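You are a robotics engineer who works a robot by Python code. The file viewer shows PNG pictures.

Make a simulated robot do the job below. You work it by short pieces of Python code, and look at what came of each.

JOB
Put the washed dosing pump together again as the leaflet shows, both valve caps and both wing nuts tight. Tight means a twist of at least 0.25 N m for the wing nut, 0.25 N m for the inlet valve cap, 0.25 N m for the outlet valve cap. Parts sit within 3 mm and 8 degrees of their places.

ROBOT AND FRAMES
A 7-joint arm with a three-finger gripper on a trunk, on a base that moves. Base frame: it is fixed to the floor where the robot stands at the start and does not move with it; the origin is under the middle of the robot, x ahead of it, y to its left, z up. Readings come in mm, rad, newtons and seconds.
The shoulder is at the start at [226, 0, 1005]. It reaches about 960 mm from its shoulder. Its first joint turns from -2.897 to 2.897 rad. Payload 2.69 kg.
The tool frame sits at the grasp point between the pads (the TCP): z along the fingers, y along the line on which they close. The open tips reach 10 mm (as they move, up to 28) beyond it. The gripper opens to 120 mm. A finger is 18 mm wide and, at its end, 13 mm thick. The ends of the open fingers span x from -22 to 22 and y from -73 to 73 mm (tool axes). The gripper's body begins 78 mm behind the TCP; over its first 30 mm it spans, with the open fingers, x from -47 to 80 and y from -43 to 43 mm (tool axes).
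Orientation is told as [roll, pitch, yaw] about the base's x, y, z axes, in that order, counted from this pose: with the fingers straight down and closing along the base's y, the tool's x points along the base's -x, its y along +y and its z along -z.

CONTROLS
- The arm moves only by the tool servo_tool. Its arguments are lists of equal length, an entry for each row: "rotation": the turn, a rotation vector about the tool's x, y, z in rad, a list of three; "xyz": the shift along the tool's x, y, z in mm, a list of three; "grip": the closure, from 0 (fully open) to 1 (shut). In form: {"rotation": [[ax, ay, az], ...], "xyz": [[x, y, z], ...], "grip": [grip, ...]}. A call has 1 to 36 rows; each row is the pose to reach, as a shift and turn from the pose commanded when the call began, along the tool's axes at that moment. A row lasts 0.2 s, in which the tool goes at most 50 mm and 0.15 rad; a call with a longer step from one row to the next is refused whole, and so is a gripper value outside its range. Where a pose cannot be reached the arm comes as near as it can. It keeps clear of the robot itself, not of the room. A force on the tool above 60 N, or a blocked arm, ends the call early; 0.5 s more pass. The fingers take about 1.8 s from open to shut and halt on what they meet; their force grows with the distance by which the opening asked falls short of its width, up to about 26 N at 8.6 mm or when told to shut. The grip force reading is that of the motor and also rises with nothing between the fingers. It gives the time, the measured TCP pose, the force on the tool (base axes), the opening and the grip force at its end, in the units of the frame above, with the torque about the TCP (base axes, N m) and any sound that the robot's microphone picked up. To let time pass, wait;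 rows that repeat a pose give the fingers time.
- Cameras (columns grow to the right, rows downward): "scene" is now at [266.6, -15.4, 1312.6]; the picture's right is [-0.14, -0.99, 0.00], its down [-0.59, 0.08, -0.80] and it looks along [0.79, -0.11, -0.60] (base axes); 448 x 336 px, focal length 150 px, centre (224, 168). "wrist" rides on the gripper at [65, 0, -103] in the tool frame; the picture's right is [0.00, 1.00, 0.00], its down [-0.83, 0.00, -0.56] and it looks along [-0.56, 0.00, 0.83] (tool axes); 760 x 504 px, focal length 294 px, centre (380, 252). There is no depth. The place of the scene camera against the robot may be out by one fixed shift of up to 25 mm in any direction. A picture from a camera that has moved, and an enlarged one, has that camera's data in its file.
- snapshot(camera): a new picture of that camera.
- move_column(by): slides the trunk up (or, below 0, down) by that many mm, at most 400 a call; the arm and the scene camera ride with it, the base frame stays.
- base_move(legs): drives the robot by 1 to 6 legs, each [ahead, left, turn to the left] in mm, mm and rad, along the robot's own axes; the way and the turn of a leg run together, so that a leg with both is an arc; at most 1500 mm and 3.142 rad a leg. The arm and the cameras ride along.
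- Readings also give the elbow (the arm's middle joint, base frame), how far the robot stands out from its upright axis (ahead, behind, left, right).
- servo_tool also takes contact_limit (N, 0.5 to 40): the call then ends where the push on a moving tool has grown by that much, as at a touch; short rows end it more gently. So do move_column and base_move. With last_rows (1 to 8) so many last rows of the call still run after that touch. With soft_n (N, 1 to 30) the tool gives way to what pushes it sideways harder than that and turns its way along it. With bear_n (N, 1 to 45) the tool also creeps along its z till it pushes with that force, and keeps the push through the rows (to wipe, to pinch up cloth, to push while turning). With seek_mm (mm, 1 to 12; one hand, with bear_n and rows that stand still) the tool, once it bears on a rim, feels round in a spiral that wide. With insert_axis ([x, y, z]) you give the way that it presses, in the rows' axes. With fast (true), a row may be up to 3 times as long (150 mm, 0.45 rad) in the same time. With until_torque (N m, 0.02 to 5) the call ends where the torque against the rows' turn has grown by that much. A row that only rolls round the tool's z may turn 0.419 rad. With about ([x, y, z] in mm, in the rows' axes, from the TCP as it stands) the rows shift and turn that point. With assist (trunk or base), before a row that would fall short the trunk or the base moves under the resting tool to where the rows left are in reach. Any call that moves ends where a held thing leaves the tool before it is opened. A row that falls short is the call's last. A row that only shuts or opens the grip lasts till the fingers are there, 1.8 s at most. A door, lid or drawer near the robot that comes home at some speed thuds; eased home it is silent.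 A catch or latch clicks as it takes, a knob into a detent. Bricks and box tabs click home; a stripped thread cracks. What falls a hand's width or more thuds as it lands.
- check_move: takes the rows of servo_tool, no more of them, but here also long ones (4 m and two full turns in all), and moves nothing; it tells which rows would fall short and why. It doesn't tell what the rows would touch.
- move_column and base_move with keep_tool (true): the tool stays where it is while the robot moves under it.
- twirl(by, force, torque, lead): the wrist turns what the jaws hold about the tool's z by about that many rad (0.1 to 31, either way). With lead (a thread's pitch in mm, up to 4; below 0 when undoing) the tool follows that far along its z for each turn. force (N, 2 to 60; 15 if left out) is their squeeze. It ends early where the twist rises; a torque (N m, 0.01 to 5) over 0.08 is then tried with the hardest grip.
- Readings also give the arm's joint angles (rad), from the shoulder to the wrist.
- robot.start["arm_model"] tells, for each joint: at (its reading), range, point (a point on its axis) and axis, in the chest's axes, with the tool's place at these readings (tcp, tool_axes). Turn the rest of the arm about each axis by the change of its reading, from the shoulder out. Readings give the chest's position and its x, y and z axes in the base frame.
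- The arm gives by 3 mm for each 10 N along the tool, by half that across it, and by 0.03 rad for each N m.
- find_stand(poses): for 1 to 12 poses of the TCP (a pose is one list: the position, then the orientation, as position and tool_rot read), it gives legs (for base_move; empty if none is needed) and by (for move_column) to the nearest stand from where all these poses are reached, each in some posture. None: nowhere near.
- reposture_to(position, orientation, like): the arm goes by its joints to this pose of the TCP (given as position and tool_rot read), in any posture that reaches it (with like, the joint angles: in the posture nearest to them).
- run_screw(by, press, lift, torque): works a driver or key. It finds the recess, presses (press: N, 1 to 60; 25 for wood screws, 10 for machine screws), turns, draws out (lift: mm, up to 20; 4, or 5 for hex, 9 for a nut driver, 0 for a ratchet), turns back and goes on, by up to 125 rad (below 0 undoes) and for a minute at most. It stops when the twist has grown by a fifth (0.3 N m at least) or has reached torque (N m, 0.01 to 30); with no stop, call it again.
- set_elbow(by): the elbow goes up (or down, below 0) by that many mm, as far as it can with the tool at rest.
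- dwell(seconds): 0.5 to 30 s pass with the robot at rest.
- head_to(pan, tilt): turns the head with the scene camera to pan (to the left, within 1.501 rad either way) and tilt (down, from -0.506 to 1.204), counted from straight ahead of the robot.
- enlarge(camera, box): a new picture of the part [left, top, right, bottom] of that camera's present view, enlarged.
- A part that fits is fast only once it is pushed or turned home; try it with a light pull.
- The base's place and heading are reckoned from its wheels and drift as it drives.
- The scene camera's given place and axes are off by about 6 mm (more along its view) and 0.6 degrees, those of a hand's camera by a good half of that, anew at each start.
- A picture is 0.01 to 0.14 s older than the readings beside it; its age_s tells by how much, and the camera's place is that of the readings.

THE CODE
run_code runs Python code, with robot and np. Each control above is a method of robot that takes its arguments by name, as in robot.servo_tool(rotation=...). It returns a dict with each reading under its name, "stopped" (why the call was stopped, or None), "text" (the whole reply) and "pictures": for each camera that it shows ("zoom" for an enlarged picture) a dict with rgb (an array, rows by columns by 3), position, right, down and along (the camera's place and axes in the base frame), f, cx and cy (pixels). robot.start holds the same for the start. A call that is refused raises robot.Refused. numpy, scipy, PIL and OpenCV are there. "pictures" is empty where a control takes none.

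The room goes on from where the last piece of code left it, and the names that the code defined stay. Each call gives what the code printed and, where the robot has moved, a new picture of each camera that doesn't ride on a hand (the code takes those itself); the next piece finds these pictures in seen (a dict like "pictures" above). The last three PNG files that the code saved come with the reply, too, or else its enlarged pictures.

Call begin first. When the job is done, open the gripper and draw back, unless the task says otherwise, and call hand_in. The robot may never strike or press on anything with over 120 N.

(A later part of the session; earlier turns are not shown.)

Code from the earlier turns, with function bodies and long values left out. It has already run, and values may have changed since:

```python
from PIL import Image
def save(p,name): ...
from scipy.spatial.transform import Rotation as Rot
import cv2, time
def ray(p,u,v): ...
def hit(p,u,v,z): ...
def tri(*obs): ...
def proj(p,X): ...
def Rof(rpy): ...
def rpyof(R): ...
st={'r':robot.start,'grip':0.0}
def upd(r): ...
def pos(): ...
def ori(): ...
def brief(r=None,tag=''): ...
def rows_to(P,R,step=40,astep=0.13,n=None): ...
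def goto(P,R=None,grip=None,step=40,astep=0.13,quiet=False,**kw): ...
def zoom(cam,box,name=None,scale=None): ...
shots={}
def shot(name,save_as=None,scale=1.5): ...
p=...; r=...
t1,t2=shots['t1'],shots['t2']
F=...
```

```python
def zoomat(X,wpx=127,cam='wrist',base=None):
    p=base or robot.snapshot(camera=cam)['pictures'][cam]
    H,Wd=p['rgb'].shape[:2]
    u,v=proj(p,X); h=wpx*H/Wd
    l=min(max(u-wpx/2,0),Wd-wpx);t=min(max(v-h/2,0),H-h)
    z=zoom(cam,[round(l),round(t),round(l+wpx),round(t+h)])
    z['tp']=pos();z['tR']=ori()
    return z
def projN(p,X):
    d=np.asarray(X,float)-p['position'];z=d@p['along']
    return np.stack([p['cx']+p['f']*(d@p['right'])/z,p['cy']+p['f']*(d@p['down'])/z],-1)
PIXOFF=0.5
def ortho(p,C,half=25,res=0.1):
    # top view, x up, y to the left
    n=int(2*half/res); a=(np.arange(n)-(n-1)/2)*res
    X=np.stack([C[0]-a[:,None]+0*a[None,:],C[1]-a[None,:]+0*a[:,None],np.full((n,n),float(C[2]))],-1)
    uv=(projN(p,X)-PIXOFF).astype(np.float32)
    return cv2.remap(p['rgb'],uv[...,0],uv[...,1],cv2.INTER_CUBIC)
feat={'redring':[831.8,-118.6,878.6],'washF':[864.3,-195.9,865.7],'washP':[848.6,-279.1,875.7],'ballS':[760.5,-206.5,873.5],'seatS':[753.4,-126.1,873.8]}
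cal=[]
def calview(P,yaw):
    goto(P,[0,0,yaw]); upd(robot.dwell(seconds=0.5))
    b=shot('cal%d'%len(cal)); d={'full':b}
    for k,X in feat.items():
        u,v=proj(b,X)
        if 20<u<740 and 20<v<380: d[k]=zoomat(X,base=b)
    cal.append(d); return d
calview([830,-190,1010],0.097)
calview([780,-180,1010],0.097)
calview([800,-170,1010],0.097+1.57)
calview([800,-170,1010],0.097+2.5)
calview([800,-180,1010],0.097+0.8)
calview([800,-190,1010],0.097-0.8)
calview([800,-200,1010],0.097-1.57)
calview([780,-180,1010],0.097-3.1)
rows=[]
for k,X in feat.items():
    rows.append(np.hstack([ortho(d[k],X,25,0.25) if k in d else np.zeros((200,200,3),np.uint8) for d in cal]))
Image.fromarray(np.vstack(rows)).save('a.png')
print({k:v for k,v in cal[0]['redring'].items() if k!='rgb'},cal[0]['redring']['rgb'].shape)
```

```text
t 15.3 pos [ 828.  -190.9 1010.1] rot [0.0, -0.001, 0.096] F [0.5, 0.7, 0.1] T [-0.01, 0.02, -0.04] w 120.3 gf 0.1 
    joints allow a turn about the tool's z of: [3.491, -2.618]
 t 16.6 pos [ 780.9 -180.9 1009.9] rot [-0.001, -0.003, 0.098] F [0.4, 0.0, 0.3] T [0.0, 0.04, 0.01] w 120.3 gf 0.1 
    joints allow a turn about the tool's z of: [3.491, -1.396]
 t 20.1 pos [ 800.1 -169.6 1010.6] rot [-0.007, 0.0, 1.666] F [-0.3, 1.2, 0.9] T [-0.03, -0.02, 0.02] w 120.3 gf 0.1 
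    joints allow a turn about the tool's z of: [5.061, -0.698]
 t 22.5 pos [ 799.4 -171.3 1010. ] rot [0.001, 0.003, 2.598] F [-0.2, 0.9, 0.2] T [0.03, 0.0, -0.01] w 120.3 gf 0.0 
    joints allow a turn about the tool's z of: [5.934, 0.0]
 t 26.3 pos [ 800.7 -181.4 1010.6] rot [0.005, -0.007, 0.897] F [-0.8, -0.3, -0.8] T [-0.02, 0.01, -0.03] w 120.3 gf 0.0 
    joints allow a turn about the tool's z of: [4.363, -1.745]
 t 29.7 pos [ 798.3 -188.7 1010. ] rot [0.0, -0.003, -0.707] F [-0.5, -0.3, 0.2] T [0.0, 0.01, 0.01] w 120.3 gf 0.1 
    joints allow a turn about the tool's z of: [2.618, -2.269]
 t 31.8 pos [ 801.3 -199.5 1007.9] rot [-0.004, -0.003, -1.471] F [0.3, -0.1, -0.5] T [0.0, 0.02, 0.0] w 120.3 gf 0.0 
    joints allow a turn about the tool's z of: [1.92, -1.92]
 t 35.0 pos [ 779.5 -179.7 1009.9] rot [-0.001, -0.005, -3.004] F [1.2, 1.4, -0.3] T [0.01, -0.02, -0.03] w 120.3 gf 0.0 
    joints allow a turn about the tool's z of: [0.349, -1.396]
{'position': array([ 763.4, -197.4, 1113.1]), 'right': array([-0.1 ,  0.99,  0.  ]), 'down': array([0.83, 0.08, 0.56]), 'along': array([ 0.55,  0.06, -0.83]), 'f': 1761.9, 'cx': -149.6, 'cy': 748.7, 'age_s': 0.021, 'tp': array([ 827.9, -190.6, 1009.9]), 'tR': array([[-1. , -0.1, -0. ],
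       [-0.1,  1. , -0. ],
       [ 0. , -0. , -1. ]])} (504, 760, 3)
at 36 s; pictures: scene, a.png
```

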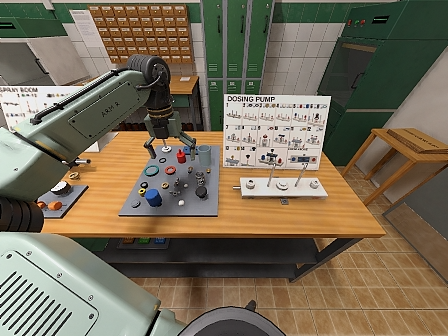

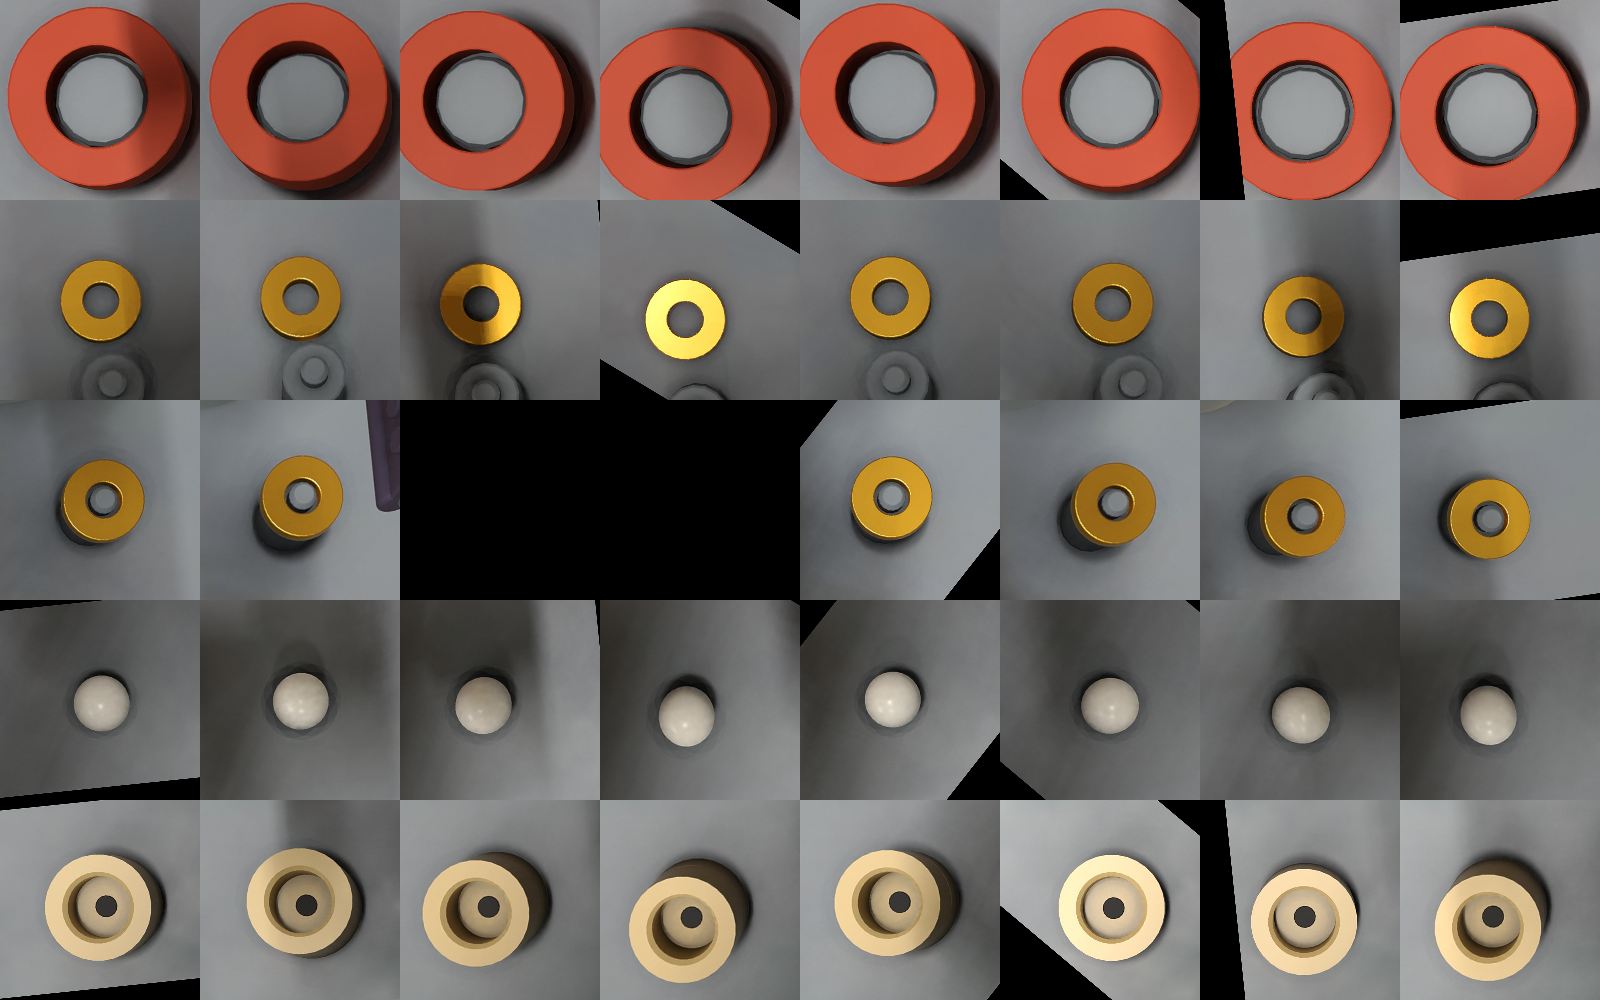

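```python
from scipy.optimize import least_squares
from scipy import ndimage as ndi
def circfit(p,C,r,search=6,dr=0.8,res=0.1,arc=None,draw=False,band=0.5):
    half=r+search+3
    im=ortho(p,C,half,res); n=im.shape[0]
    g=cv2.GaussianBlur(im.astype(np.float32),(0,0),1.5)
    gx=cv2.Sobel(g,cv2.CV_32F,1,0)/8;gy=cv2.Sobel(g,cv2.CV_32F,0,1)/8
    valid=ndi.binary_erosion(im.sum(2)>0,iterations=8)
    gx*=valid[...,None];gy*=valid[...,None]
    th=np.linspace(0,2*np.pi,120,endpoint=False) if arc is None else np.radians(np.linspace(arc[0],arc[1],100))
    # angle th in base frame
    ux,uy=-np.sin(th),-np.cos(th)
    c0=(n-1)/2; s=int(search/res); best=(-1,)
    rad=[np.sqrt(np.minimum(np.linalg.norm(gx*a+gy*b,axis=2),12)) for a,b in zip(ux,uy)]
    ci=int(c0)
    for rr in np.arange(r-dr,r+dr+1e-6,0.15):
        acc=0
        for k in range(len(th)):
            x=ci+int(round(ux[k]*rr/res));y=ci+int(round(uy[k]*rr/res))
            acc=acc+rad[k][y-s:y+s+1,x-s:x+s+1]
        j=np.unravel_index(np.argmax(acc),acc.shape)
        if acc[j]>best[0]: best=(acc[j],ci+j[1]-s,ci+j[0]-s,rr/res)
    _,x0,y0,rr=best
    t=np.arange(-band/res,band/res+0.01,0.25);pts=[];ws=[]
    for k in range(len(th)):
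        xs=x0+ux[k]*(rr+t);ys=y0+uy[k]*(rr+t)
        v=ndi.map_coordinates(np.linalg.norm(gx*ux[k]+gy*uy[k],axis=2),[ys,xs],order=1)
        j=np.argmax(v)
        if 0<j<len(t)-1 and v[j]>0.8: pts.append((xs[j],ys[j]))
    pts=np.array(pts)
    f=least_squares(lambda q:np.hypot(pts[:,0]-q[0],pts[:,1]-q[1])-q[2],[x0,y0,rr],loss='cauchy',f_scale=0.7)
    x0,y0,rr=f.x
    X=np.array([C[0]-(y0-c0)*res,C[1]-(x0-c0)*res,C[2]])
    q=np.mean(np.abs(f.fun)<1.5)*len(pts)/len(th)
    im=im.copy()
    for k in range(0,len(th),3): cv2.circle(im,(int(x0+ux[k]*rr),int(y0+uy[k]*rr)),2,(0,255,0),-1)
    return X,rr*res,q,im
rad0={'redring':22.2,'washF':10,'washP':10,'ballS':7,'seatS':13.2}
obs=[]
t0=time.time()
for i,d in enumerate(cal):
    for k,X in feat.items():
        if k in d:
            C,r,q,im=circfit(d[k],X,rad0[k],dr=0.45)
            print(i,k,C,round(r,2),round(q,2)); obs.append((i,k,proj(d[k],C),r,q))
print(time.time()-t0)
```

```text
0 redring [ 832.72 -117.82  878.6 ] 22.36 0.94
0 washF [ 864.13 -196.13  865.7 ] 9.99 1.0
0 washP [ 848.59 -280.13  875.7 ] 10.13 0.96
0 ballS [ 759.64 -206.91  873.5 ] 6.97 1.0
0 seatS [ 751.48 -125.63  873.8 ] 13.27 1.0
1 redring [ 833.85 -118.17  878.6 ] 22.28 0.98
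1 washF [ 865.13 -196.12  865.7 ] 10.09 0.78
1 washP [ 849.61 -279.8   875.7 ] 10.13 0.98
1 ballS [ 760.2  -206.72  873.5 ] 7.01 1.0
1 seatS [ 753.1  -125.98  873.8 ] 13.22 1.0
2 redring [ 831.62 -112.24  878.6 ] 22.47 0.95
2 washF [ 863.2 -191.   865.7] 10.05 1.0
2 ballS [ 759.1 -202.4  873.5] 7.08 0.98
2 seatS [ 750.04 -120.07  873.8 ] 13.3 1.0
3 redring [ 827.46 -113.79  878.6 ] 22.41 0.99
3 washF [ 859.44 -192.2   865.7 ] 9.9 1.0
3 ballS [ 756.46 -203.17  873.5 ] 7.26 0.38
3 seatS [ 750.5  -125.66  873.8 ] 13.25 0.42
4 redring [ 833.62 -115.18  878.6 ] 22.3 0.98
4 washF [ 864.98 -193.45  865.7 ] 9.94 1.0
4 washP [ 849.28 -277.03  875.7 ] 9.96 0.88
4 ballS [ 760.61 -204.7   873.5 ] 6.97 1.0
4 seatS [ 752.62 -122.94  873.8 ] 13.22 1.0
5 redring [ 832.4  -121.26  878.6 ] 22.29 0.98
5 washF [ 863.4  -199.13  865.7 ] 9.96 0.84
5 washP [ 847.8  -282.98  875.7 ] 10.14 1.0
5 ballS [ 759.07 -209.04  873.5 ] 7.07 0.92
5 seatS [ 751.43 -129.02  873.8 ] 13.26 1.0
6 redring [ 829.06 -119.26  878.6 ] 22.28 0.69
6 washF [ 860.19 -196.95  865.7 ] 9.99 1.0
6 washP [ 844.56 -280.32  875.7 ] 10.08 0.98
6 ballS [ 756.64 -206.78  873.5 ] 7.16 0.54
6 seatS [ 747.9  -127.12  873.8 ] 13.27 1.0
7 redring [ 827.96 -115.3   878.6 ] 22.38 0.91
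7 washF [ 859.65 -193.28  865.7 ] 9.89 1.0
7 washP [ 843.82 -276.68  875.7 ] 10.01 1.0
7 ballS [ 756.71 -203.62  873.5 ] 7.24 0.47
7 seatS [ 751.61 -126.06  873.8 ] 12.98 0.47
121.1216254234314
at 36 s; pictures: none, as the robot has not moved
```

```python
def corr(p,c):
    Rc=np.stack([p['right'],p['down'],p['along']],1).astype(float)
    U,_,Vt=np.linalg.svd(Rc);Rc=U@Vt
    q=dict(p); q['position']=np.array(p['position'],float)+Rc@c[:3]
    R2=Rc@Rot.from_rotvec(c[3:6]).as_matrix()
    q['right'],q['down'],q['along']=R2.T
    if len(c)>6: q['f']=p['f']*(1+c[6])
    return q
good=[o for o in obs if o[4]>0.65]
keys=list(feat)
def resid(x,nc):
    out=[]
    for i,k,uv,r,q in good:
        p=corr(cal[i][k],x[:nc]);X=x[nc+3*keys.index(k):][:3]
        out+=list((proj(p,X)-uv)*((X-p['position'])@p['along'])/p['f'])
    return np.array(out)
for nc in (6,7):
    f=least_squares(resid,np.r_[np.zeros(nc),np.ravel([feat[k] for k in keys])],args=(nc,),x_scale='jac')
    cov=np.linalg.inv(f.jac.T@f.jac)*np.mean(f.fun**2)
    print(nc,np.round(f.x[:nc],4).tolist(),np.round(np.sqrt(np.diag(cov))[:nc],4).tolist(),'rms',np.sqrt(np.mean(f.fun**2)));print(f.x[nc:].reshape(-1,3))
    if nc==6: f6=f
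for o,e in zip(good,f6.fun.reshape(-1,2)): print(o[0],o[1],e)
for d in cal:
    p=d['full'];print(p['tR'].T@(p['position']-p['tp']),np.round(p['tR'].T@p['along'],4).tolist(),np.round(p['tR'].T@p['right'],4).tolist())
```

```text
6 [-0.4549, 9.472, -14.2544, 0.0047, 0.0081, 0.0036] [1.503, 13.7737, 20.6738, 0.0059, 0.0062, 0.0061] rms 0.5111874178551294
[[ 829.14 -118.92  903.74]
 [ 859.96 -194.28  889.41]
 [ 845.19 -276.11  897.93]
 [ 758.48 -205.04  896.24]
 [ 750.85 -126.84  900.44]]
7 [-1.0465, 11.5599, -13.4338, 0.0062, 0.0106, 0.0038, -0.0174] [1.4771, 13.5193, 20.2159, 0.0058, 0.0062, 0.0059, 0.0101] rms 0.5004429560320727
[[ 829.14 -118.75  906.48]
 [ 860.21 -194.27  891.7 ]
 [ 845.43 -276.48  900.43]
 [ 758.41 -205.18  898.87]
 [ 750.7  -126.96  903.6 ]]
0 redring [0.01 0.11]
0 washF [0.22 0.11]
0 washP [0.3  0.05]
0 ballS [0.19 0.1 ]
0 seatS [-0.05  0.4 ]
1 redring [-0.06  0.67]
1 washF [-0.17  0.57]
1 washP [-0.45  0.36]
1 ballS [-0.34  0.69]
1 seatS [-0.07  0.59]
2 redring [-0.13 -0.8 ]
2 washF [-0.14 -0.85]
2 ballS [ 0.2 -0.6]
2 seatS [-0.04 -0.76]
3 redring [-0.54 -0.52]
3 washF [-0.47 -0.47]
4 redring [0.06 0.45]
4 washF [-0.03  0.32]
4 washP [-0.3  -0.25]
4 ballS [0.29 0.21]
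4 seatS [0.17 0.31]
5 redring [ 0.68 -1.28]
5 washF [ 0.67 -1.02]
5 washP [ 0.62 -0.86]
5 ballS [-0.11 -0.7 ]
5 seatS [ 0.37 -1.28]
6 redring [-0.28  0.63]
6 washF [-0.26  0.43]
6 washP [0.02 0.51]
6 seatS [-0.4   0.79]
7 redring [0.27 0.87]
7 washF [-0.04  1.  ]
7 washP [-0.17  0.22]
[  64.96   -0.59 -103.14] [-0.5569, 0.0046, 0.8305] [0.0067, 0.9999, -0.001]
[  65.31    0.15 -101.53] [-0.5572, 0.0022, 0.8303] [0.0034, 1.0, -0.0005]
[  65.08    1.01 -103.6 ] [-0.557, -0.0002, 0.8306] [0.0031, 0.9999, 0.0023]
[  64.19   -0.04 -103.04] [-0.5552, 0.0015, 0.8317] [0.0044, 1.0, 0.0011]
[  63.61    1.17 -101.94] [-0.5554, 0.0029, 0.8316] [0.0059, 1.0, 0.0005]
[  64.1     0.75 -102.66] [-0.5558, 0.0003, 0.8313] [0.0028, 1.0, 0.0014]
[  66.28   -0.91 -103.7 ] [-0.5549, 0.0025, 0.8321] [0.0062, 1.0, 0.001]
[  65.44   -0.54 -103.63] [-0.5561, -0.0007, 0.8311] [0.0027, 1.0001, 0.0027]
at 36 s; pictures: none, as the robot has not moved
```

```python
def samp(p,X,g):
    uv=projN(p,X)-PIXOFF
    sh=uv.shape[:-1]; uv=uv.reshape(-1,uv.shape[-2],2).astype(np.float32)
    return cv2.remap(g,uv[...,0],uv[...,1],cv2.INTER_LINEAR,borderMode=cv2.BORDER_REPLICATE).reshape(*sh,3), ((uv[...,0]>1)&(uv[...,0]<g.shape[1]-2)&(uv[...,1]>1)&(uv[...,1]<g.shape[0]-2)).reshape(sh)
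def circfit(p,C,r,search=4,dr=0.45,arc=None,band=0.45,blur=1.0,pic=True):
    C=np.array(C,float)
    g=cv2.GaussianBlur(p['rgb'].astype(np.float32),(0,0),blur)
    if arc is None: th=np.linspace(0,2*np.pi,96,endpoint=False)
    else: th=np.radians(np.concatenate([np.linspace(a,b,int(max(6,(b-a)/3))) for a,b in np.reshape(arc,(-1,2))]))
    U=np.stack([np.cos(th),np.sin(th),0*th],1)
    x0=C.copy();rr=r
    if search>0:
        res=0.2; half=r+dr+search+1.5; n=int(half/res)*2+1; a=(np.arange(n)-n//2)*res
        X=np.stack([C[0]+a[:,None]+0*a[None,:],C[1]+a[None,:]+0*a[:,None],np.full((n,n),C[2])],-1)
        im,ok=samp(p,X,g); im=cv2.GaussianBlur(im,(0,0),0.7)
        gx=np.gradient(im,axis=0)*ok[...,None];gy=np.gradient(im,axis=1)*ok[...,None]
        s=int(search/res);best=(-1,)
        for q in np.arange(r-dr,r+dr+1e-6,0.15):
            acc=0
            for u in U[::2]:
                i=n//2+int(round(u[0]*q/res));j=n//2+int(round(u[1]*q/res))
                v=gx[i-s:i+s+1,j-s:j+s+1]*u[0]+gy[i-s:i+s+1,j-s:j+s+1]*u[1]
                acc=acc+np.sqrt(np.minimum(np.sqrt((v*v).sum(2)),20))
            k=np.unravel_index(np.argmax(acc),acc.shape)
            if acc[k]>best[0]: best=(acc[k],(k[0]-s)*res,(k[1]-s)*res,q)
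        x0=C+[best[1],best[2],0];rr=best[3]
    for it in range(2):
        t=np.arange(-band,band+1e-6,0.025)
        X=x0+U[:,None,:]*(rr+t)[None,:,None]
        a,ok=samp(p,X+U[:,None,:]*0.08,g);b,_=samp(p,X-U[:,None,:]*0.08,g)
        v=np.linalg.norm(a-b,axis=2)*ok; v=ndi.gaussian_filter1d(v,1.5,axis=1)
        j=np.argmax(v,1); m=(j>0)&(j<len(t)-1)&(v.max(1)>1.5)
        pts=X[np.arange(len(th)),j][m]
        if len(pts)<6: return x0,rr,0,np.zeros((400,400,3),np.uint8)
        f=least_squares(lambda q:np.r_[np.hypot(pts[:,0]-q[0],pts[:,1]-q[1])-q[2],(q[2]-r)*(10 if dr==0 else 0.001)],[x0[0],x0[1],rr],loss='cauchy',f_scale=0.07) if dr>0 else least_squares(lambda q:np.hypot(pts[:,0]-q[0],pts[:,1]-q[1])-r,[x0[0],x0[1]],loss='cauchy',f_scale=0.07)
        x0=np.array([f.x[0],f.x[1],C[2]]);rr=f.x[2] if dr>0 else r
    q=np.sum(np.abs(f.fun[:len(pts)])<0.15)/len(th)
    im=None
    if pic:
        half=max(r*1.5,r+6);res=half/200;im=ortho(p,x0,half,res)[:400,:400].copy()
        im=cv2.resize(im,(400,400))
        for u in U[::3]: cv2.circle(im,(int(round(199.5-u[1]*rr/res)),int(round(199.5-u[0]*rr/res))),1,(0,255,0),-1)
    return x0,rr,q,im
feat={k:f6.x[6:].reshape(-1,3)[i]*[1,1,0]+[0,0,feat[k][2]] for i,k in enumerate(keys)}
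def calview(P,rpy):
    goto(P,rpy); upd(robot.dwell(seconds=0.5))
    b=shot('cal%d'%len(cal)); d={'full':b,'J':st['r']['joint angles']}
    for k,X in feat.items():
        u,v=proj(b,X)
        if 20<u<740 and 20<v<380: d[k]=zoomat(X,base=b)
    cal.append(d); return d
calview([790,-180,1005],[0,-0.35,-3.0])
calview([790,-180,1005],[0,-0.4,-1.5])
calview([790,-170,1005],[0.4,0,-1.5])
calview([790,-170,1005],[-0.4,0,-1.5])
calview([790,-170,1005],[0,0.3,-1.5])
calview([760,-180,1005],[0,-0.4,0.1])
calview([800,-170,1005],[-0.4,0,0.1])
calview([810,-180,1005],[0.4,0,0.1])
calview([800,-180,1000],[0,0.35,0.1])
calview([790,-170,960],[0,0,0.1])
calview([790,-170,960],[0,0,0.1+1.57])
rows=[]
for k,X in feat.items():
    rows.append(np.hstack([ortho(d[k],X,25,0.33)[:150,:150] if k in d else np.zeros((150,150,3),np.uint8) for d in cal[8:]]))
Image.fromarray(np.vstack(rows)).save('a.png')
```

```text
t 36.6 pos [ 790.2 -179.3 1005.9] rot [0.001, -0.351, -3.002] F [0.3, -0.5, 0.0] T [0.03, 0.02, 0.0] w 120.3 gf 0.1 
    joints allow a turn about the tool's z of: [0.175, -5.76]
 t 40.0 pos [ 789.9 -181.9 1005.5] rot [-0.003, -0.402, -1.501] F [0.0, -0.7, 0.4] T [0.0, 0.02, 0.0] w 120.3 gf 0.0 
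    joints allow a turn about the tool's z of: [1.92, -0.698]
 t 41.9 pos [ 789.3 -170.3 1005.3] rot [0.403, 0.005, -1.503] F [-0.7, -0.6, 0.3] T [0.0, 0.02, 0.02] w 120.3 gf 0.0 
    joints allow a turn about the tool's z of: [1.92, -0.698]
 t 44.2 pos [ 791.2 -167.2 1005.2] rot [-0.405, -0.003, -1.492] F [-0.3, 0.1, 0.1] T [0.0, -0.03, -0.01] w 120.3 gf 0.1 
    joints allow a turn about the tool's z of: [1.745, -4.363]
 t 45.9 pos [ 787.9 -171.7 1004.9] rot [0.005, 0.301, -1.502] F [0.3, -0.5, -0.2] T [-0.04, 0.02, 0.03] w 120.3 gf 0.1 
    joints allow a turn about the tool's z of: [1.92, -0.873]
 t 49.6 pos [ 760.4 -180.9 1004.5] rot [-0.002, -0.395, 0.105] F [0.3, -0.2, -0.4] T [-0.03, -0.01, -0.02] w 120.3 gf 0.1 
    joints allow a turn about the tool's z of: [3.491, -1.396]
 t 51.6 pos [ 801.3 -168.9 1004.1] rot [-0.403, 0.003, 0.1] F [-0.3, 0.6, 0.5] T [0.0, 0.01, -0.01] w 120.3 gf 0.0 
    joints allow a turn about the tool's z of: [3.491, -1.745]
 t 53.9 pos [ 809.2 -179.3 1004.9] rot [0.411, -0.001, 0.104] F [-0.4, -0.6, -0.8] T [0.05, 0.01, -0.02] w 120.3 gf 0.0 
    joints allow a turn about the tool's z of: [3.491, -2.443]
 t 55.7 pos [ 800.3 -180.2 1000.6] rot [-0.005, 0.35, 0.1] F [-0.3, 0.4, 0.0] T [0.0, 0.01, -0.02] w 120.3 gf 0.1 
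    joints allow a turn about the tool's z of: [3.316, -2.618]
 t 57.2 pos [ 789.2 -170.   959.8] rot [-0.001, -0.004, 0.1] F [-0.9, 0.2, -0.3] T [-0.03, -0.02, 0.01] w 120.3 gf 0.1 
    joints allow a turn about the tool's z of: [3.491, -1.222]
 t 60.7 pos [ 790.2 -170.5  960.3] rot [0.002, 0.0, 1.67] F [-0.7, -0.1, 0.4] T [-0.01, -0.03, 0.0] w 120.3 gf 0.1 
    joints allow a turn about the tool's z of: [5.061, -0.873]
at 61 s; pictures: scene, a.png
```

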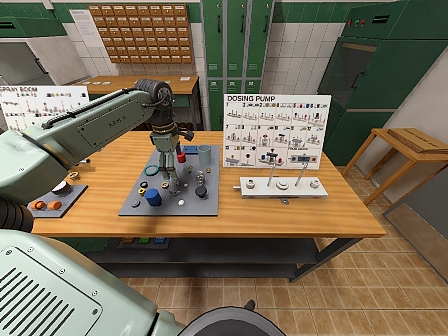

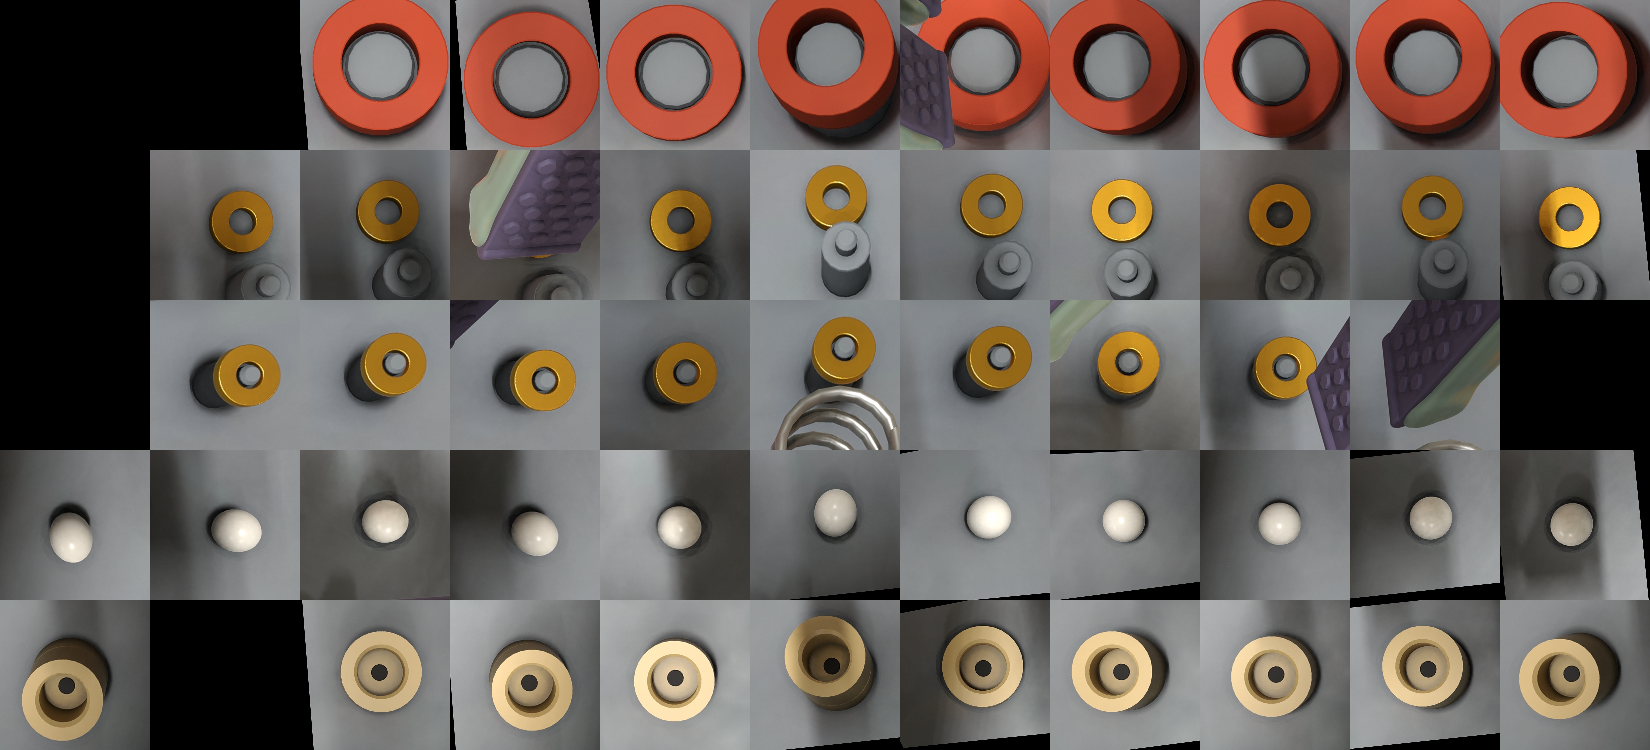

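```python
t0=time.time()
keys=['redring','washF','washP','seatS']
obs=[]
for i,d in enumerate(cal):
    for k in keys:
        if k in d:
            C,r,q,im=circfit(d[k],feat[k],rad0[k],search=9,dr=0.45,pic=False)
            if q>0.6: obs.append((i,k,C,r,q))
            else: print('skip',i,k,q)
print(time.time()-t0,len(obs))
nv=len(cal)
def resid(x):
    c=x[:7];out=list(c/np.array([4,4,5,.007,.007,.007,0.003]))
    P=x[7:7+16].reshape(4,4);E=x[23:].reshape(nv,6)
    out+=list((E/np.array([.5,.5,.5,.0015,.0015,.0015])).ravel())
    for i,k,C,r,q in obs:
        p0=cal[i][k]; p=corr(corr(p0,E[i]),c);X=P[keys.index(k)]
        pts=np.array([C+[r,0,0],C-[r,0,0],C+[0,r,0],C-[0,r,0]])
        Y=np.array([hit(p,*proj(p0,a),X[2]) for a in pts])
        out+=list((Y.mean(0)[:2]-X[:2])/0.08)+[(np.linalg.norm(Y-Y.mean(0),axis=1).mean()-X[3])/0.05]
    return np.array(out)
f=least_squares(resid,np.r_[np.zeros(7),np.ravel([list(feat[k])+[rad0[k]] for k in keys]),np.zeros(6*nv)],x_scale='jac',loss='soft_l1',f_scale=2,max_nfev=15)
cov=np.linalg.inv(f.jac.T@f.jac)
print(np.round(f.x[:7],4).tolist(),np.round(np.sqrt(np.diag(cov))[:7],4).tolist());print(f.x[7:23].reshape(4,4),np.sqrt(np.diag(cov))[7:23])
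E=f.x[23:].reshape(nv,6);print(np.round(E.std(0),4).tolist(),np.std(f.fun[7+6*nv:]))
for i,d in enumerate(cal):
    p=d['full'];Rc=np.stack([p['right'],p['down'],p['along']],1)
    dt=p['tp']+p['tR']@[65,0,-103]-p['position']
    print(i,E[i,:3],E[i,3:]*1000,Rc.T@dt)
print(time.time()-t0)
```

```text
skip 11 washF 0.3020833333333333
skip 17 washP 0.2916666666666667
9.261932134628296 66
[0.1165, -0.7378, -0.129, 0.0027, 0.0004, 0.0024, -0.0006] [0.3754, 0.6084, 1.3162, 0.0013, 0.002, 0.0026, 0.0019]
[[ 829.94 -118.77  879.68   22.18]
 [ 860.93 -195.95  867.98    9.92]
 [ 845.34 -279.27  876.64   10.02]
 [ 750.22 -126.48  875.56   13.16]] [0.4  0.53 1.38 0.18 0.61 0.35 1.47 0.09 0.57 0.93 1.44 0.09 0.45 0.47 1.39 0.11]
[0.8701, 0.8062, 0.5575, 0.0023, 0.002, 0.0018] 5.517445261334745
0 [-0.02 -0.77  0.46] [-0.21  0.01 -1.37] [ 0.59 -0.11  0.09]
1 [ 0.01 -0.99 -0.05] [ 2.48  0.12 -0.43] [-0.15  1.07 -1.05]
2 [ 0.89 -2.38 -0.12] [ 4.13  1.59 -0.16] [-1.01 -0.27  0.55]
3 [ 0.71 -1.08 -0.37] [3.25 1.88 5.62] [ 0.04 -0.7  -0.41]
4 [ 0.22 -1.32 -0.33] [3.52 0.2  0.43] [-1.16 -0.57 -1.65]
5 [ 0.34 -0.81 -0.38] [2.36 1.14 0.36] [-0.75 -0.56 -0.78]
6 [0.33 0.51 0.15] [-1.85  1.6   1.32] [0.9  0.68 1.29]
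7 [ 1.75 -0.06  0.3 ] [-0.05  3.24  2.42] [0.54 0.02 0.77]
8 [ 2.04 -2.21 -0.24] [4.61 3.66 1.99] [ 1.04  0.61 -0.45]
9 [ 0.23 -0.55 -0.43] [1.9  0.73 1.74] [0.57 1.81 1.38]
10 [-1.29 -0.17 -0.27] [ 0.09 -3.91 -1.88] [-0.55  0.21  0.64]
11 [ 1.45 -0.36 -0.2 ] [0.7  3.3  2.63] [ 0.37 -0.21 -1.32]
12 [-0.27  0.82  0.49] [-2.68 -0.74  0.42] [-1.66  0.21 -0.19]
13 [ 0.49 -1.5  -2.05] [6.82 2.12 3.02] [ 0.65 -0.01 -1.21]
14 [ 2.   -1.05 -0.37] [2.45 4.9  0.44] [ 0.54 -0.16  1.08]
15 [-0.89 -0.64 -0.44] [-0.   -1.25  1.88] [-0.1  -0.33  0.79]
16 [-0.22 -0.22  0.76] [ 0.15 -0.65  0.03] [-0.51 -0.61  0.76]
17 [ 0.07 -1.36 -0.34] [ 3.29  0.74 -1.41] [ 0.09 -0.5  -1.22]
18 [ 0.39 -1.64 -0.2 ] [ 2.6  -0.03 -0.25] [-0.57  0.05 -1.57]
35.7002694606781
at 61 s; pictures: none, as the robot has not moved
```

```python
x=f.x.copy()
sc=np.r_[[1e-2]*3,[1e-5]*4,[1e-2]*16,np.tile([1e-2]*3+[1e-5]*3,nv)]
for it in range(4):
    r0=resid(x);J=np.stack([(resid(x+np.eye(len(x))[j]*sc[j])-r0) for j in range(len(x))],1)
    w=1/np.sqrt(1+(r0/3)**2) if it>0 else np.ones(len(r0))
    x=x-np.linalg.lstsq(J*w[:,None],r0*w,rcond=None)[0]*sc
r0=resid(x);cov=np.linalg.inv(J.T@J);sd=np.sqrt(np.diag(cov))*sc
print(np.round(x[:7],4).tolist(),np.round(sd[:7],4).tolist());print(x[7:23].reshape(4,4),sd[7:23])
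E=x[23:].reshape(nv,6);print(np.round(E.std(0),4).tolist(),r0[7+6*nv:].reshape(-1,3).std(0))
for i,d in enumerate(cal):
    p=d['full'];Rc=np.stack([p['right'],p['down'],p['along']],1)
    dt=p['tp']+p['tR']@[65,0,-103]-p['position']
    print(i,E[i,:3],E[i,3:]*1000,Rc.T@dt)
```

```text
[0.2058, 0.6345, -4.3338, -0.0001, 0.0043, 0.0038, 0.001] [0.2554, 0.3657, 0.9519, 0.0008, 0.0014, 0.0019, 0.0013]
[[ 829.98 -118.26  887.86   21.85]
 [ 860.97 -194.69  873.93    9.84]
 [ 845.43 -276.84  883.76    9.92]
 [ 750.69 -125.99  883.89   12.93]] [0.3  0.39 0.82 0.13 0.45 0.24 0.9  0.06 0.42 0.65 0.86 0.06 0.32 0.35 0.83 0.08]
[0.4876, 0.3934, 0.4308, 0.0008, 0.001, 0.0007] [0.29 0.22 0.93]
0 [0.11 0.14 0.66] [-0.95 -0.16  0.38] [ 0.59 -0.11  0.09]
1 [ 0.09  0.46 -0.31] [-0.18 -0.33  0.38] [-0.15  1.07 -1.05]
2 [-0.15 -0.72  0.07] [ 1.62 -0.24 -0.62] [-1.01 -0.27  0.55]
3 [-0.32 -0.52 -0.28] [ 1.12 -1.    0.45] [ 0.04 -0.7  -0.41]
4 [ 0.01  0.17 -0.45] [-0.31 -0.52 -0.39] [-1.16 -0.57 -1.65]
5 [ 0.45 -0.52 -0.6 ] [ 0.91  1.85 -0.76] [-0.75 -0.56 -0.78]
6 [ 0.16  0.66 -0.13] [-0.61  0.79 -0.42] [0.9  0.68 1.29]
7 [ 0.27  0.35 -0.02] [-0.56  0.62 -0.05] [0.54 0.02 0.77]
8 [0.53 0.13 0.13] [-0.39  1.05  0.28] [ 1.04  0.61 -0.45]
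9 [0.12 0.42 0.49] [-1.24  0.31 -0.23] [0.57 1.81 1.38]
10 [-0.73 -0.46  0.28] [ 0.31 -2.27 -0.44] [-0.55  0.21  0.64]
11 [-0.4  -0.16 -0.12] [-0.02 -0.15 -0.83] [ 0.37 -0.21 -1.32]
12 [-0.53 -0.15  0.25] [ 0.24 -0.84 -0.21] [-1.66  0.21 -0.19]
13 [ 1.33  0.27 -0.04] [0.15 0.94 2.09] [ 0.65 -0.01 -1.21]
14 [ 0.59 -0.28  0.23] [1.06 1.58 0.14] [ 0.54 -0.16  1.08]
15 [-0.54 -0.12  0.36] [-1.01 -0.92  1.02] [-0.1  -0.33  0.79]
16 [-0.31 -0.19  0.83] [ 0.79 -0.52  0.19] [-0.51 -0.61  0.76]
17 [ 0.25 -0.09 -0.58] [ 0.04  1.16 -0.43] [ 0.09 -0.5  -1.22]
18 [-0.51  0.63 -0.84] [-0.84 -1.18 -0.  ] [-0.57  0.05 -1.57]
at 61 s; pictures: none, as the robot has not moved
```

```python
CC=x[:6].copy()
def Rcam(p):
    Rc=np.stack([p['right'],p['down'],p['along']],1).astype(float);U,_,Vt=np.linalg.svd(Rc);return U@Vt
Mt=np.mean([d['full']['tR'].T@(d['full']['position']-d['full']['tp']) for d in cal],0)
MR=Rot.from_matrix([d['full']['tR'].T@Rcam(d['full']) for d in cal]).mean().as_matrix()
print(Mt,MR.round(4).tolist())
Ct=Mt+MR@CC[:3]; CR=MR@Rot.from_rotvec(CC[3:6]).as_matrix()
print(Ct,CR.round(4).tolist())
def fix(p):
    R1=Rcam(p)@MR.T; P1=p['position']-R1@Mt
    R=Rot.from_matrix([R1,p['tR']]).mean().as_matrix(); P=(P1+p['tp'])/2
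    q=dict(p);q['raw']=(p['position'],Rcam(p));q['TP']=P;q['TR']=R
    q['position']=P+R@Ct;q['right'],q['down'],q['along']=(R@CR).T
    return q
def settle(): return upd(robot.dwell(seconds=0.5))
def view(name=None,scale=1.5):
    p=robot.snapshot(camera='wrist')['pictures']['wrist'];p['tp']=pos();p['tR']=ori();p=fix(p)
    if name:
        im=Image.fromarray(p['rgb']); im.resize((int(im.width*scale),int(im.height*scale)),Image.LANCZOS).save(name)
    return p
def zv(X,wpx=127,base=None,name=None):
    z=fix(zoomat(X,wpx,base=base or view()))
    if name: Image.fromarray(z['rgb']).save(name)
    return z
def sz(X,wpx=75,name=None,scale=2):
    z=zoomat(X,wpx,cam='scene')
    if name:
        im=Image.fromarray(z['rgb']); im.resize((int(im.width*scale),int(im.height*scale)),Image.LANCZOS).save(name)
    return z
def sheet(ims,name,cols=4):
    h=max(i.shape[0] for i in ims);w=max(i.shape[1] for i in ims);cols=min(cols,len(ims));rws=(len(ims)+cols-1)//cols
    o=np.zeros((h*rws,w*cols,3),np.uint8)
    for k,i in enumerate(ims): o[k//cols*h:k//cols*h+i.shape[0],k%cols*w:k%cols*w+i.shape[1]]=i
    Image.fromarray(o).save(name)
T1,T2=fix(t1),fix(t2)
print('leaflet corner',hit(T2,357/1.5,258/1.5,860),hit(T2,404/1.5,467/1.5,860))
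print('tray',[hit(T1,u/1.5,v/1.5,872) for u,v in [(302,48),(955,52),(419,547),(762,546)]])
goto([760,-200,1040],[0,0,0.097])
goto([740,-560,1050],[0,0,0.097]);settle()
p1=view('a.png')
sz([800,-590,930],110,'b.png')
```

```text
[  64.95    0.06 -102.87] [[0.0046, -0.8314, -0.5557], [1.0, 0.0041, 0.0021], [0.0005, -0.5557, 0.8314]]
[  66.84    0.26 -106.83] [[0.0039, -0.8313, -0.5558], [1.0, 0.0004, 0.0064], [-0.0051, -0.5558, 0.8313]]
leaflet corner [ 893.9  -335.45  860.  ] [1085.76 -324.7   860.  ]
tray [array([ 651.  , -338.62,  872.  ]), array([619.7 , -14.63, 872.  ]), array([1049.57, -315.99,  872.  ]), array([1015.93,   24.96,  872.  ])]
 t 64.3 pos [ 760.4 -200.3 1039.3] rot [0.003, 0.0, 0.095] F [0.6, -0.2, -0.1] T [0.02, 0.01, 0.02] w 120.3 gf 0.0 
    joints allow a turn about the tool's z of: [3.491, -0.873]
 t 66.8 pos [ 741.  -558.1 1052.8] rot [0.004, -0.001, 0.097] F [0.3, -0.6, -0.5] T [-0.03, 0.0, 0.02] w 120.3 gf 0.0 
    joints allow a turn about the tool's z of: [4.538, -1.571]
at 67 s; pictures: scene, a.png, b.png
```

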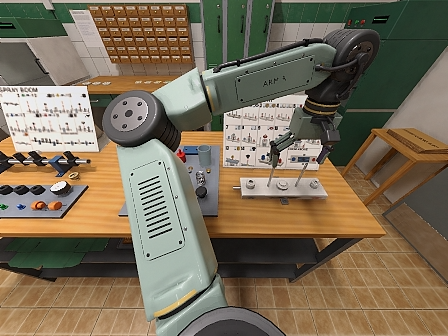

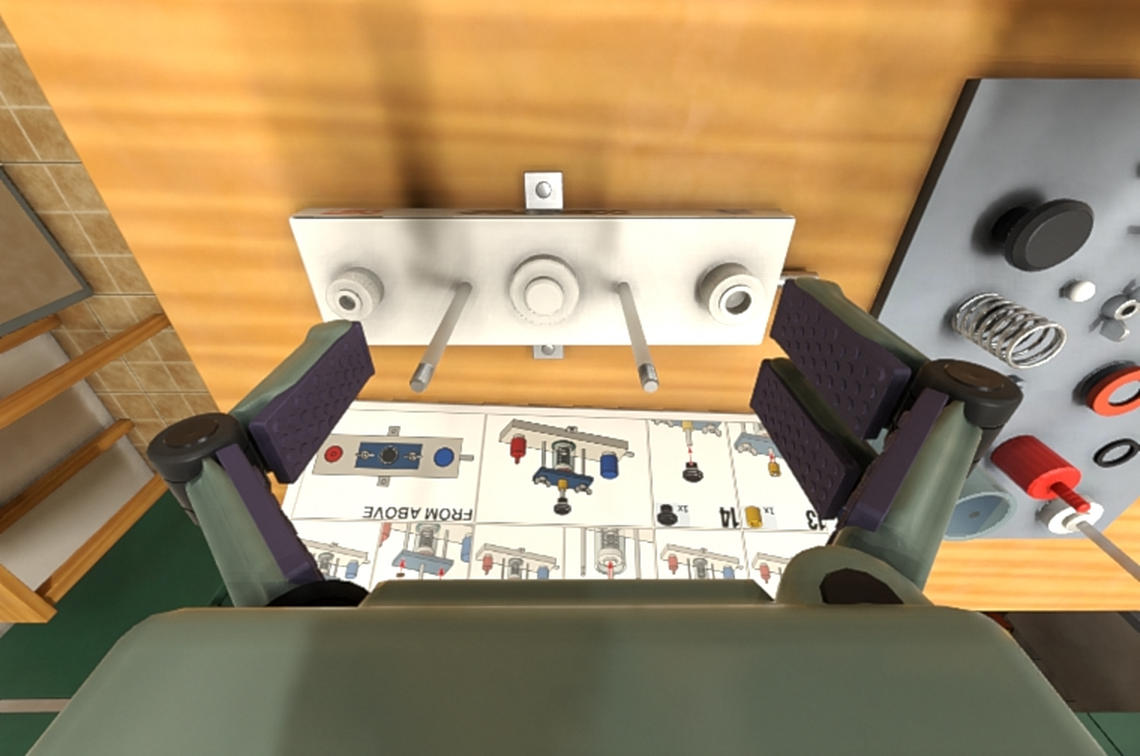

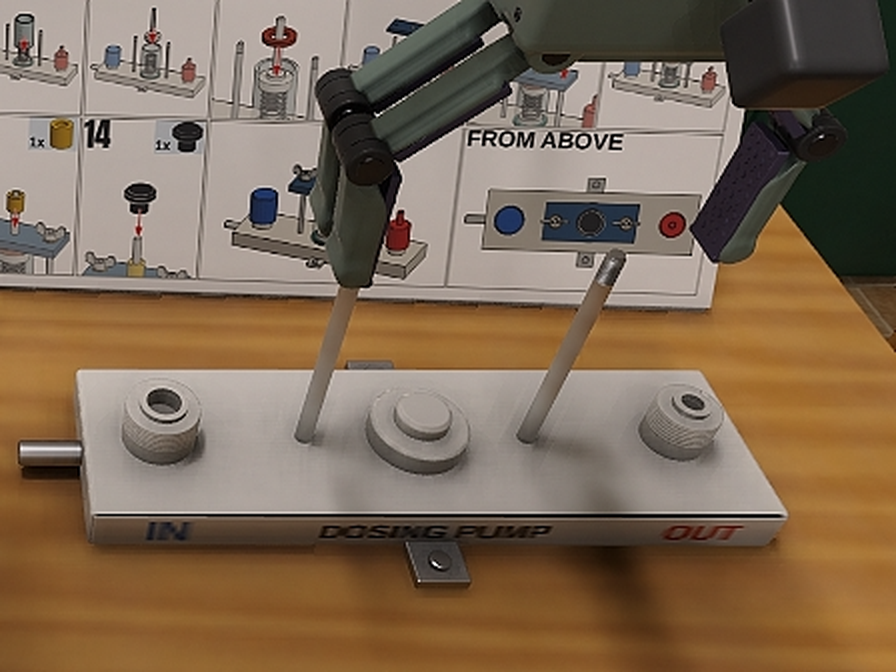

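```python
pf={'in':hit(p1,736/1.5,300/1.5,905),'out':hit(p1,347/1.5,300/1.5,905),'boss':hit(p1,544/1.5,297/1.5,900),'sL':hit(p1,651/1.5,385/1.5,985),'sR':hit(p1,418/1.5,385/1.5,985)}
print(pf)
pv=[]
def pumpview(P,rpy,ks=None):
    if P is not None: goto(P,rpy,quiet=True);settle()
    b=view();d={'full':b}
    for k,X in pf.items():
        if ks and k not in ks: continue
        u,v=proj(b,X)
        if 20<u<740 and 10<v<380: d[k]=zv(X,base=b)
    pv.append(d);return d
pumpview(None,None)
pumpview([800,-480,1040],[0,0,0.097])
pumpview([810,-650,1040],[0,0,0.097])
ims=[cv2.resize(d[k]['rgb'],(380,252)) if k in d else np.zeros((252,380,3),np.uint8) for d in pv for k in pf]
sheet(ims,'a.png',5)
brief()
```

```text
{'in': array([ 777.06, -449.56,  905.  ]), 'out': array([ 800.34, -689.29,  905.  ]), 'boss': array([ 788.79, -568.51,  900.  ]), 'sL': array([ 791.9 , -513.25,  985.  ]), 'sR': array([ 802.49, -624.48,  985.  ])}
 t 70.9 pos [ 810.1 -649.1 1042.3] rot [-0.004, 0.002, 0.098] F [0.5, 0.0, -0.7] T [0.01, 0.0, 0.0] w 120.3 gf 0.1 
    mean force: [-0.22, 0.11, 0.29]
at 71 s; pictures: scene, a.png
```

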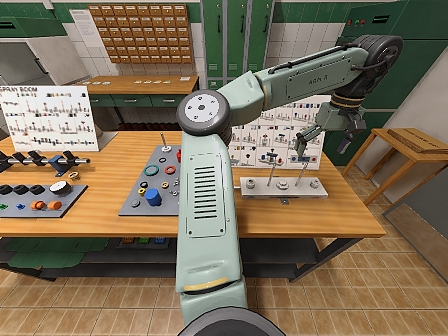

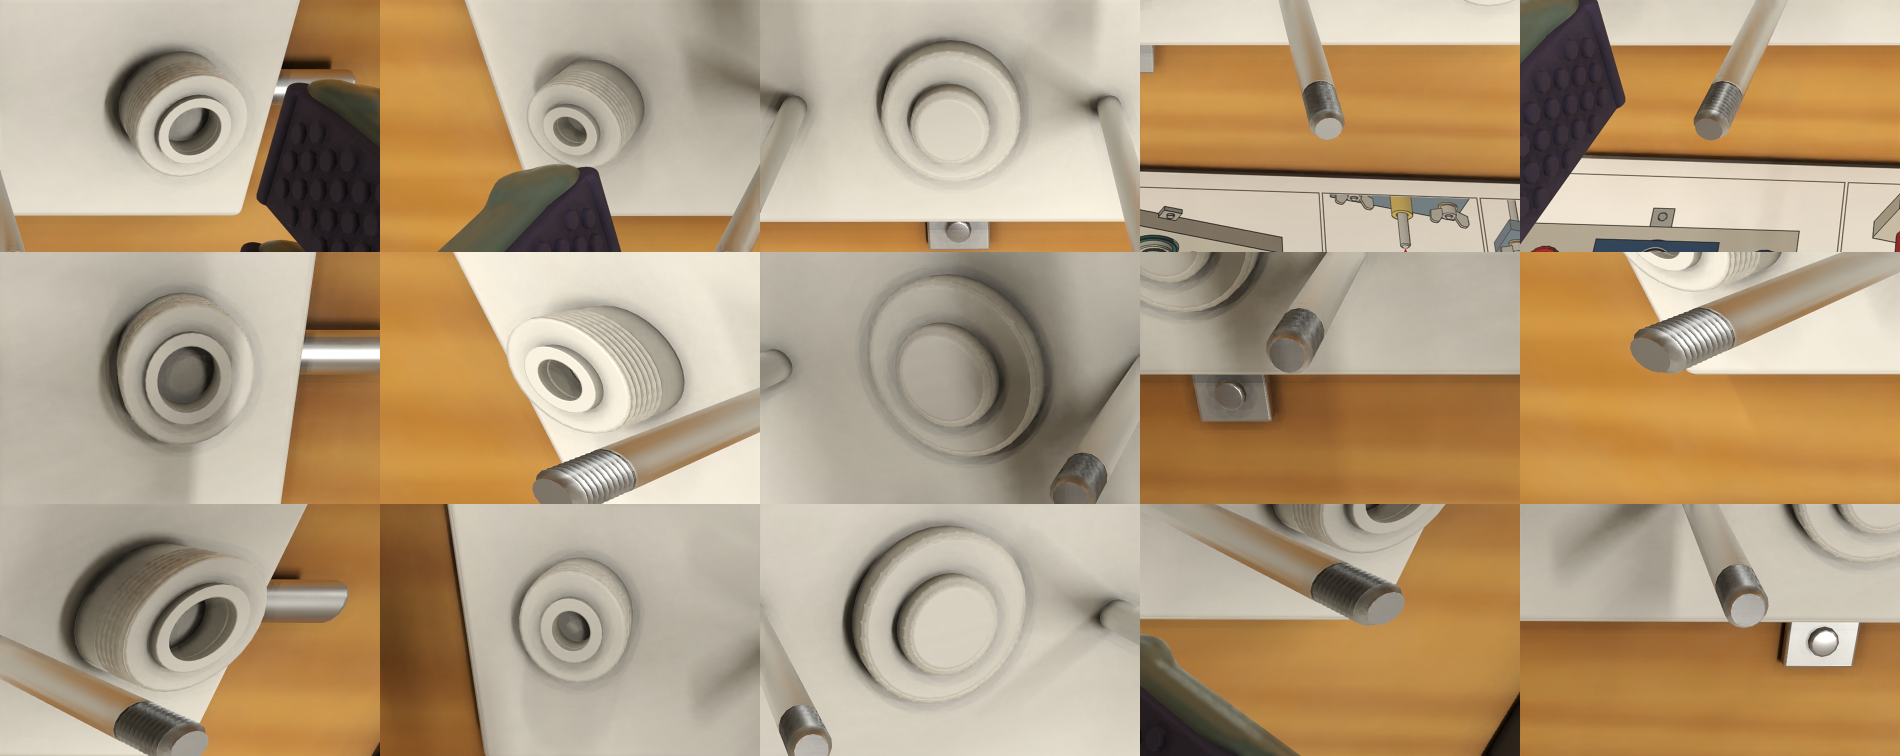

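```python
pk={'in':[(194,126),(188,379),(202,629)],'out':[(569,129),(560,380),(571,630)],'boss':[(948,126),(943,381),(954,625)],'sL':[(1327,128),(1290,355),(1386,609)],'sR':[(1711,130),(1651,356),(1748,613)]}
for j,k in enumerate(pf):
    X,e=tri(*[(pv[i][k],(u-380*j)*2,(v-252*i)*2) for i,(u,v) in enumerate(pk[k])]);print(k,X,e);pf[k]=X
def grid(p,C,half=25,res=0.1,step=5):
    im=ortho(p,C,half,res).copy();n=im.shape[0]
    for a in np.arange(-(half//step)*step,half+0.01,step):
        for b in np.arange(-(half//step)*step,half+0.01,step):
            cv2.circle(im,(int(round((n-1)/2-a/res)),int(round((n-1)/2-b/res))),2 if a==0 and b==0 else 1,(255,0,255),-1)
    return im
sheet([grid(pv[i][k],pf[k],25,0.1) for k in ['in','out','boss'] for i in range(3)],'a.png',3)
```

```text
in [ 775.98 -450.6   909.39] [0.8 0.7 0.2]
out [ 799.79 -688.52  908.55] [0.6 0.4 0.3]
boss [ 787.55 -569.17  904.32] [0.5 1.1 0.6]
sL [ 783.13 -517.6   999.2 ] [0.1 0.1 0.1]
sR [ 793.66 -620.53  998.89] [0.7 0.4 0.4]
at 71 s; pictures: a.png
```

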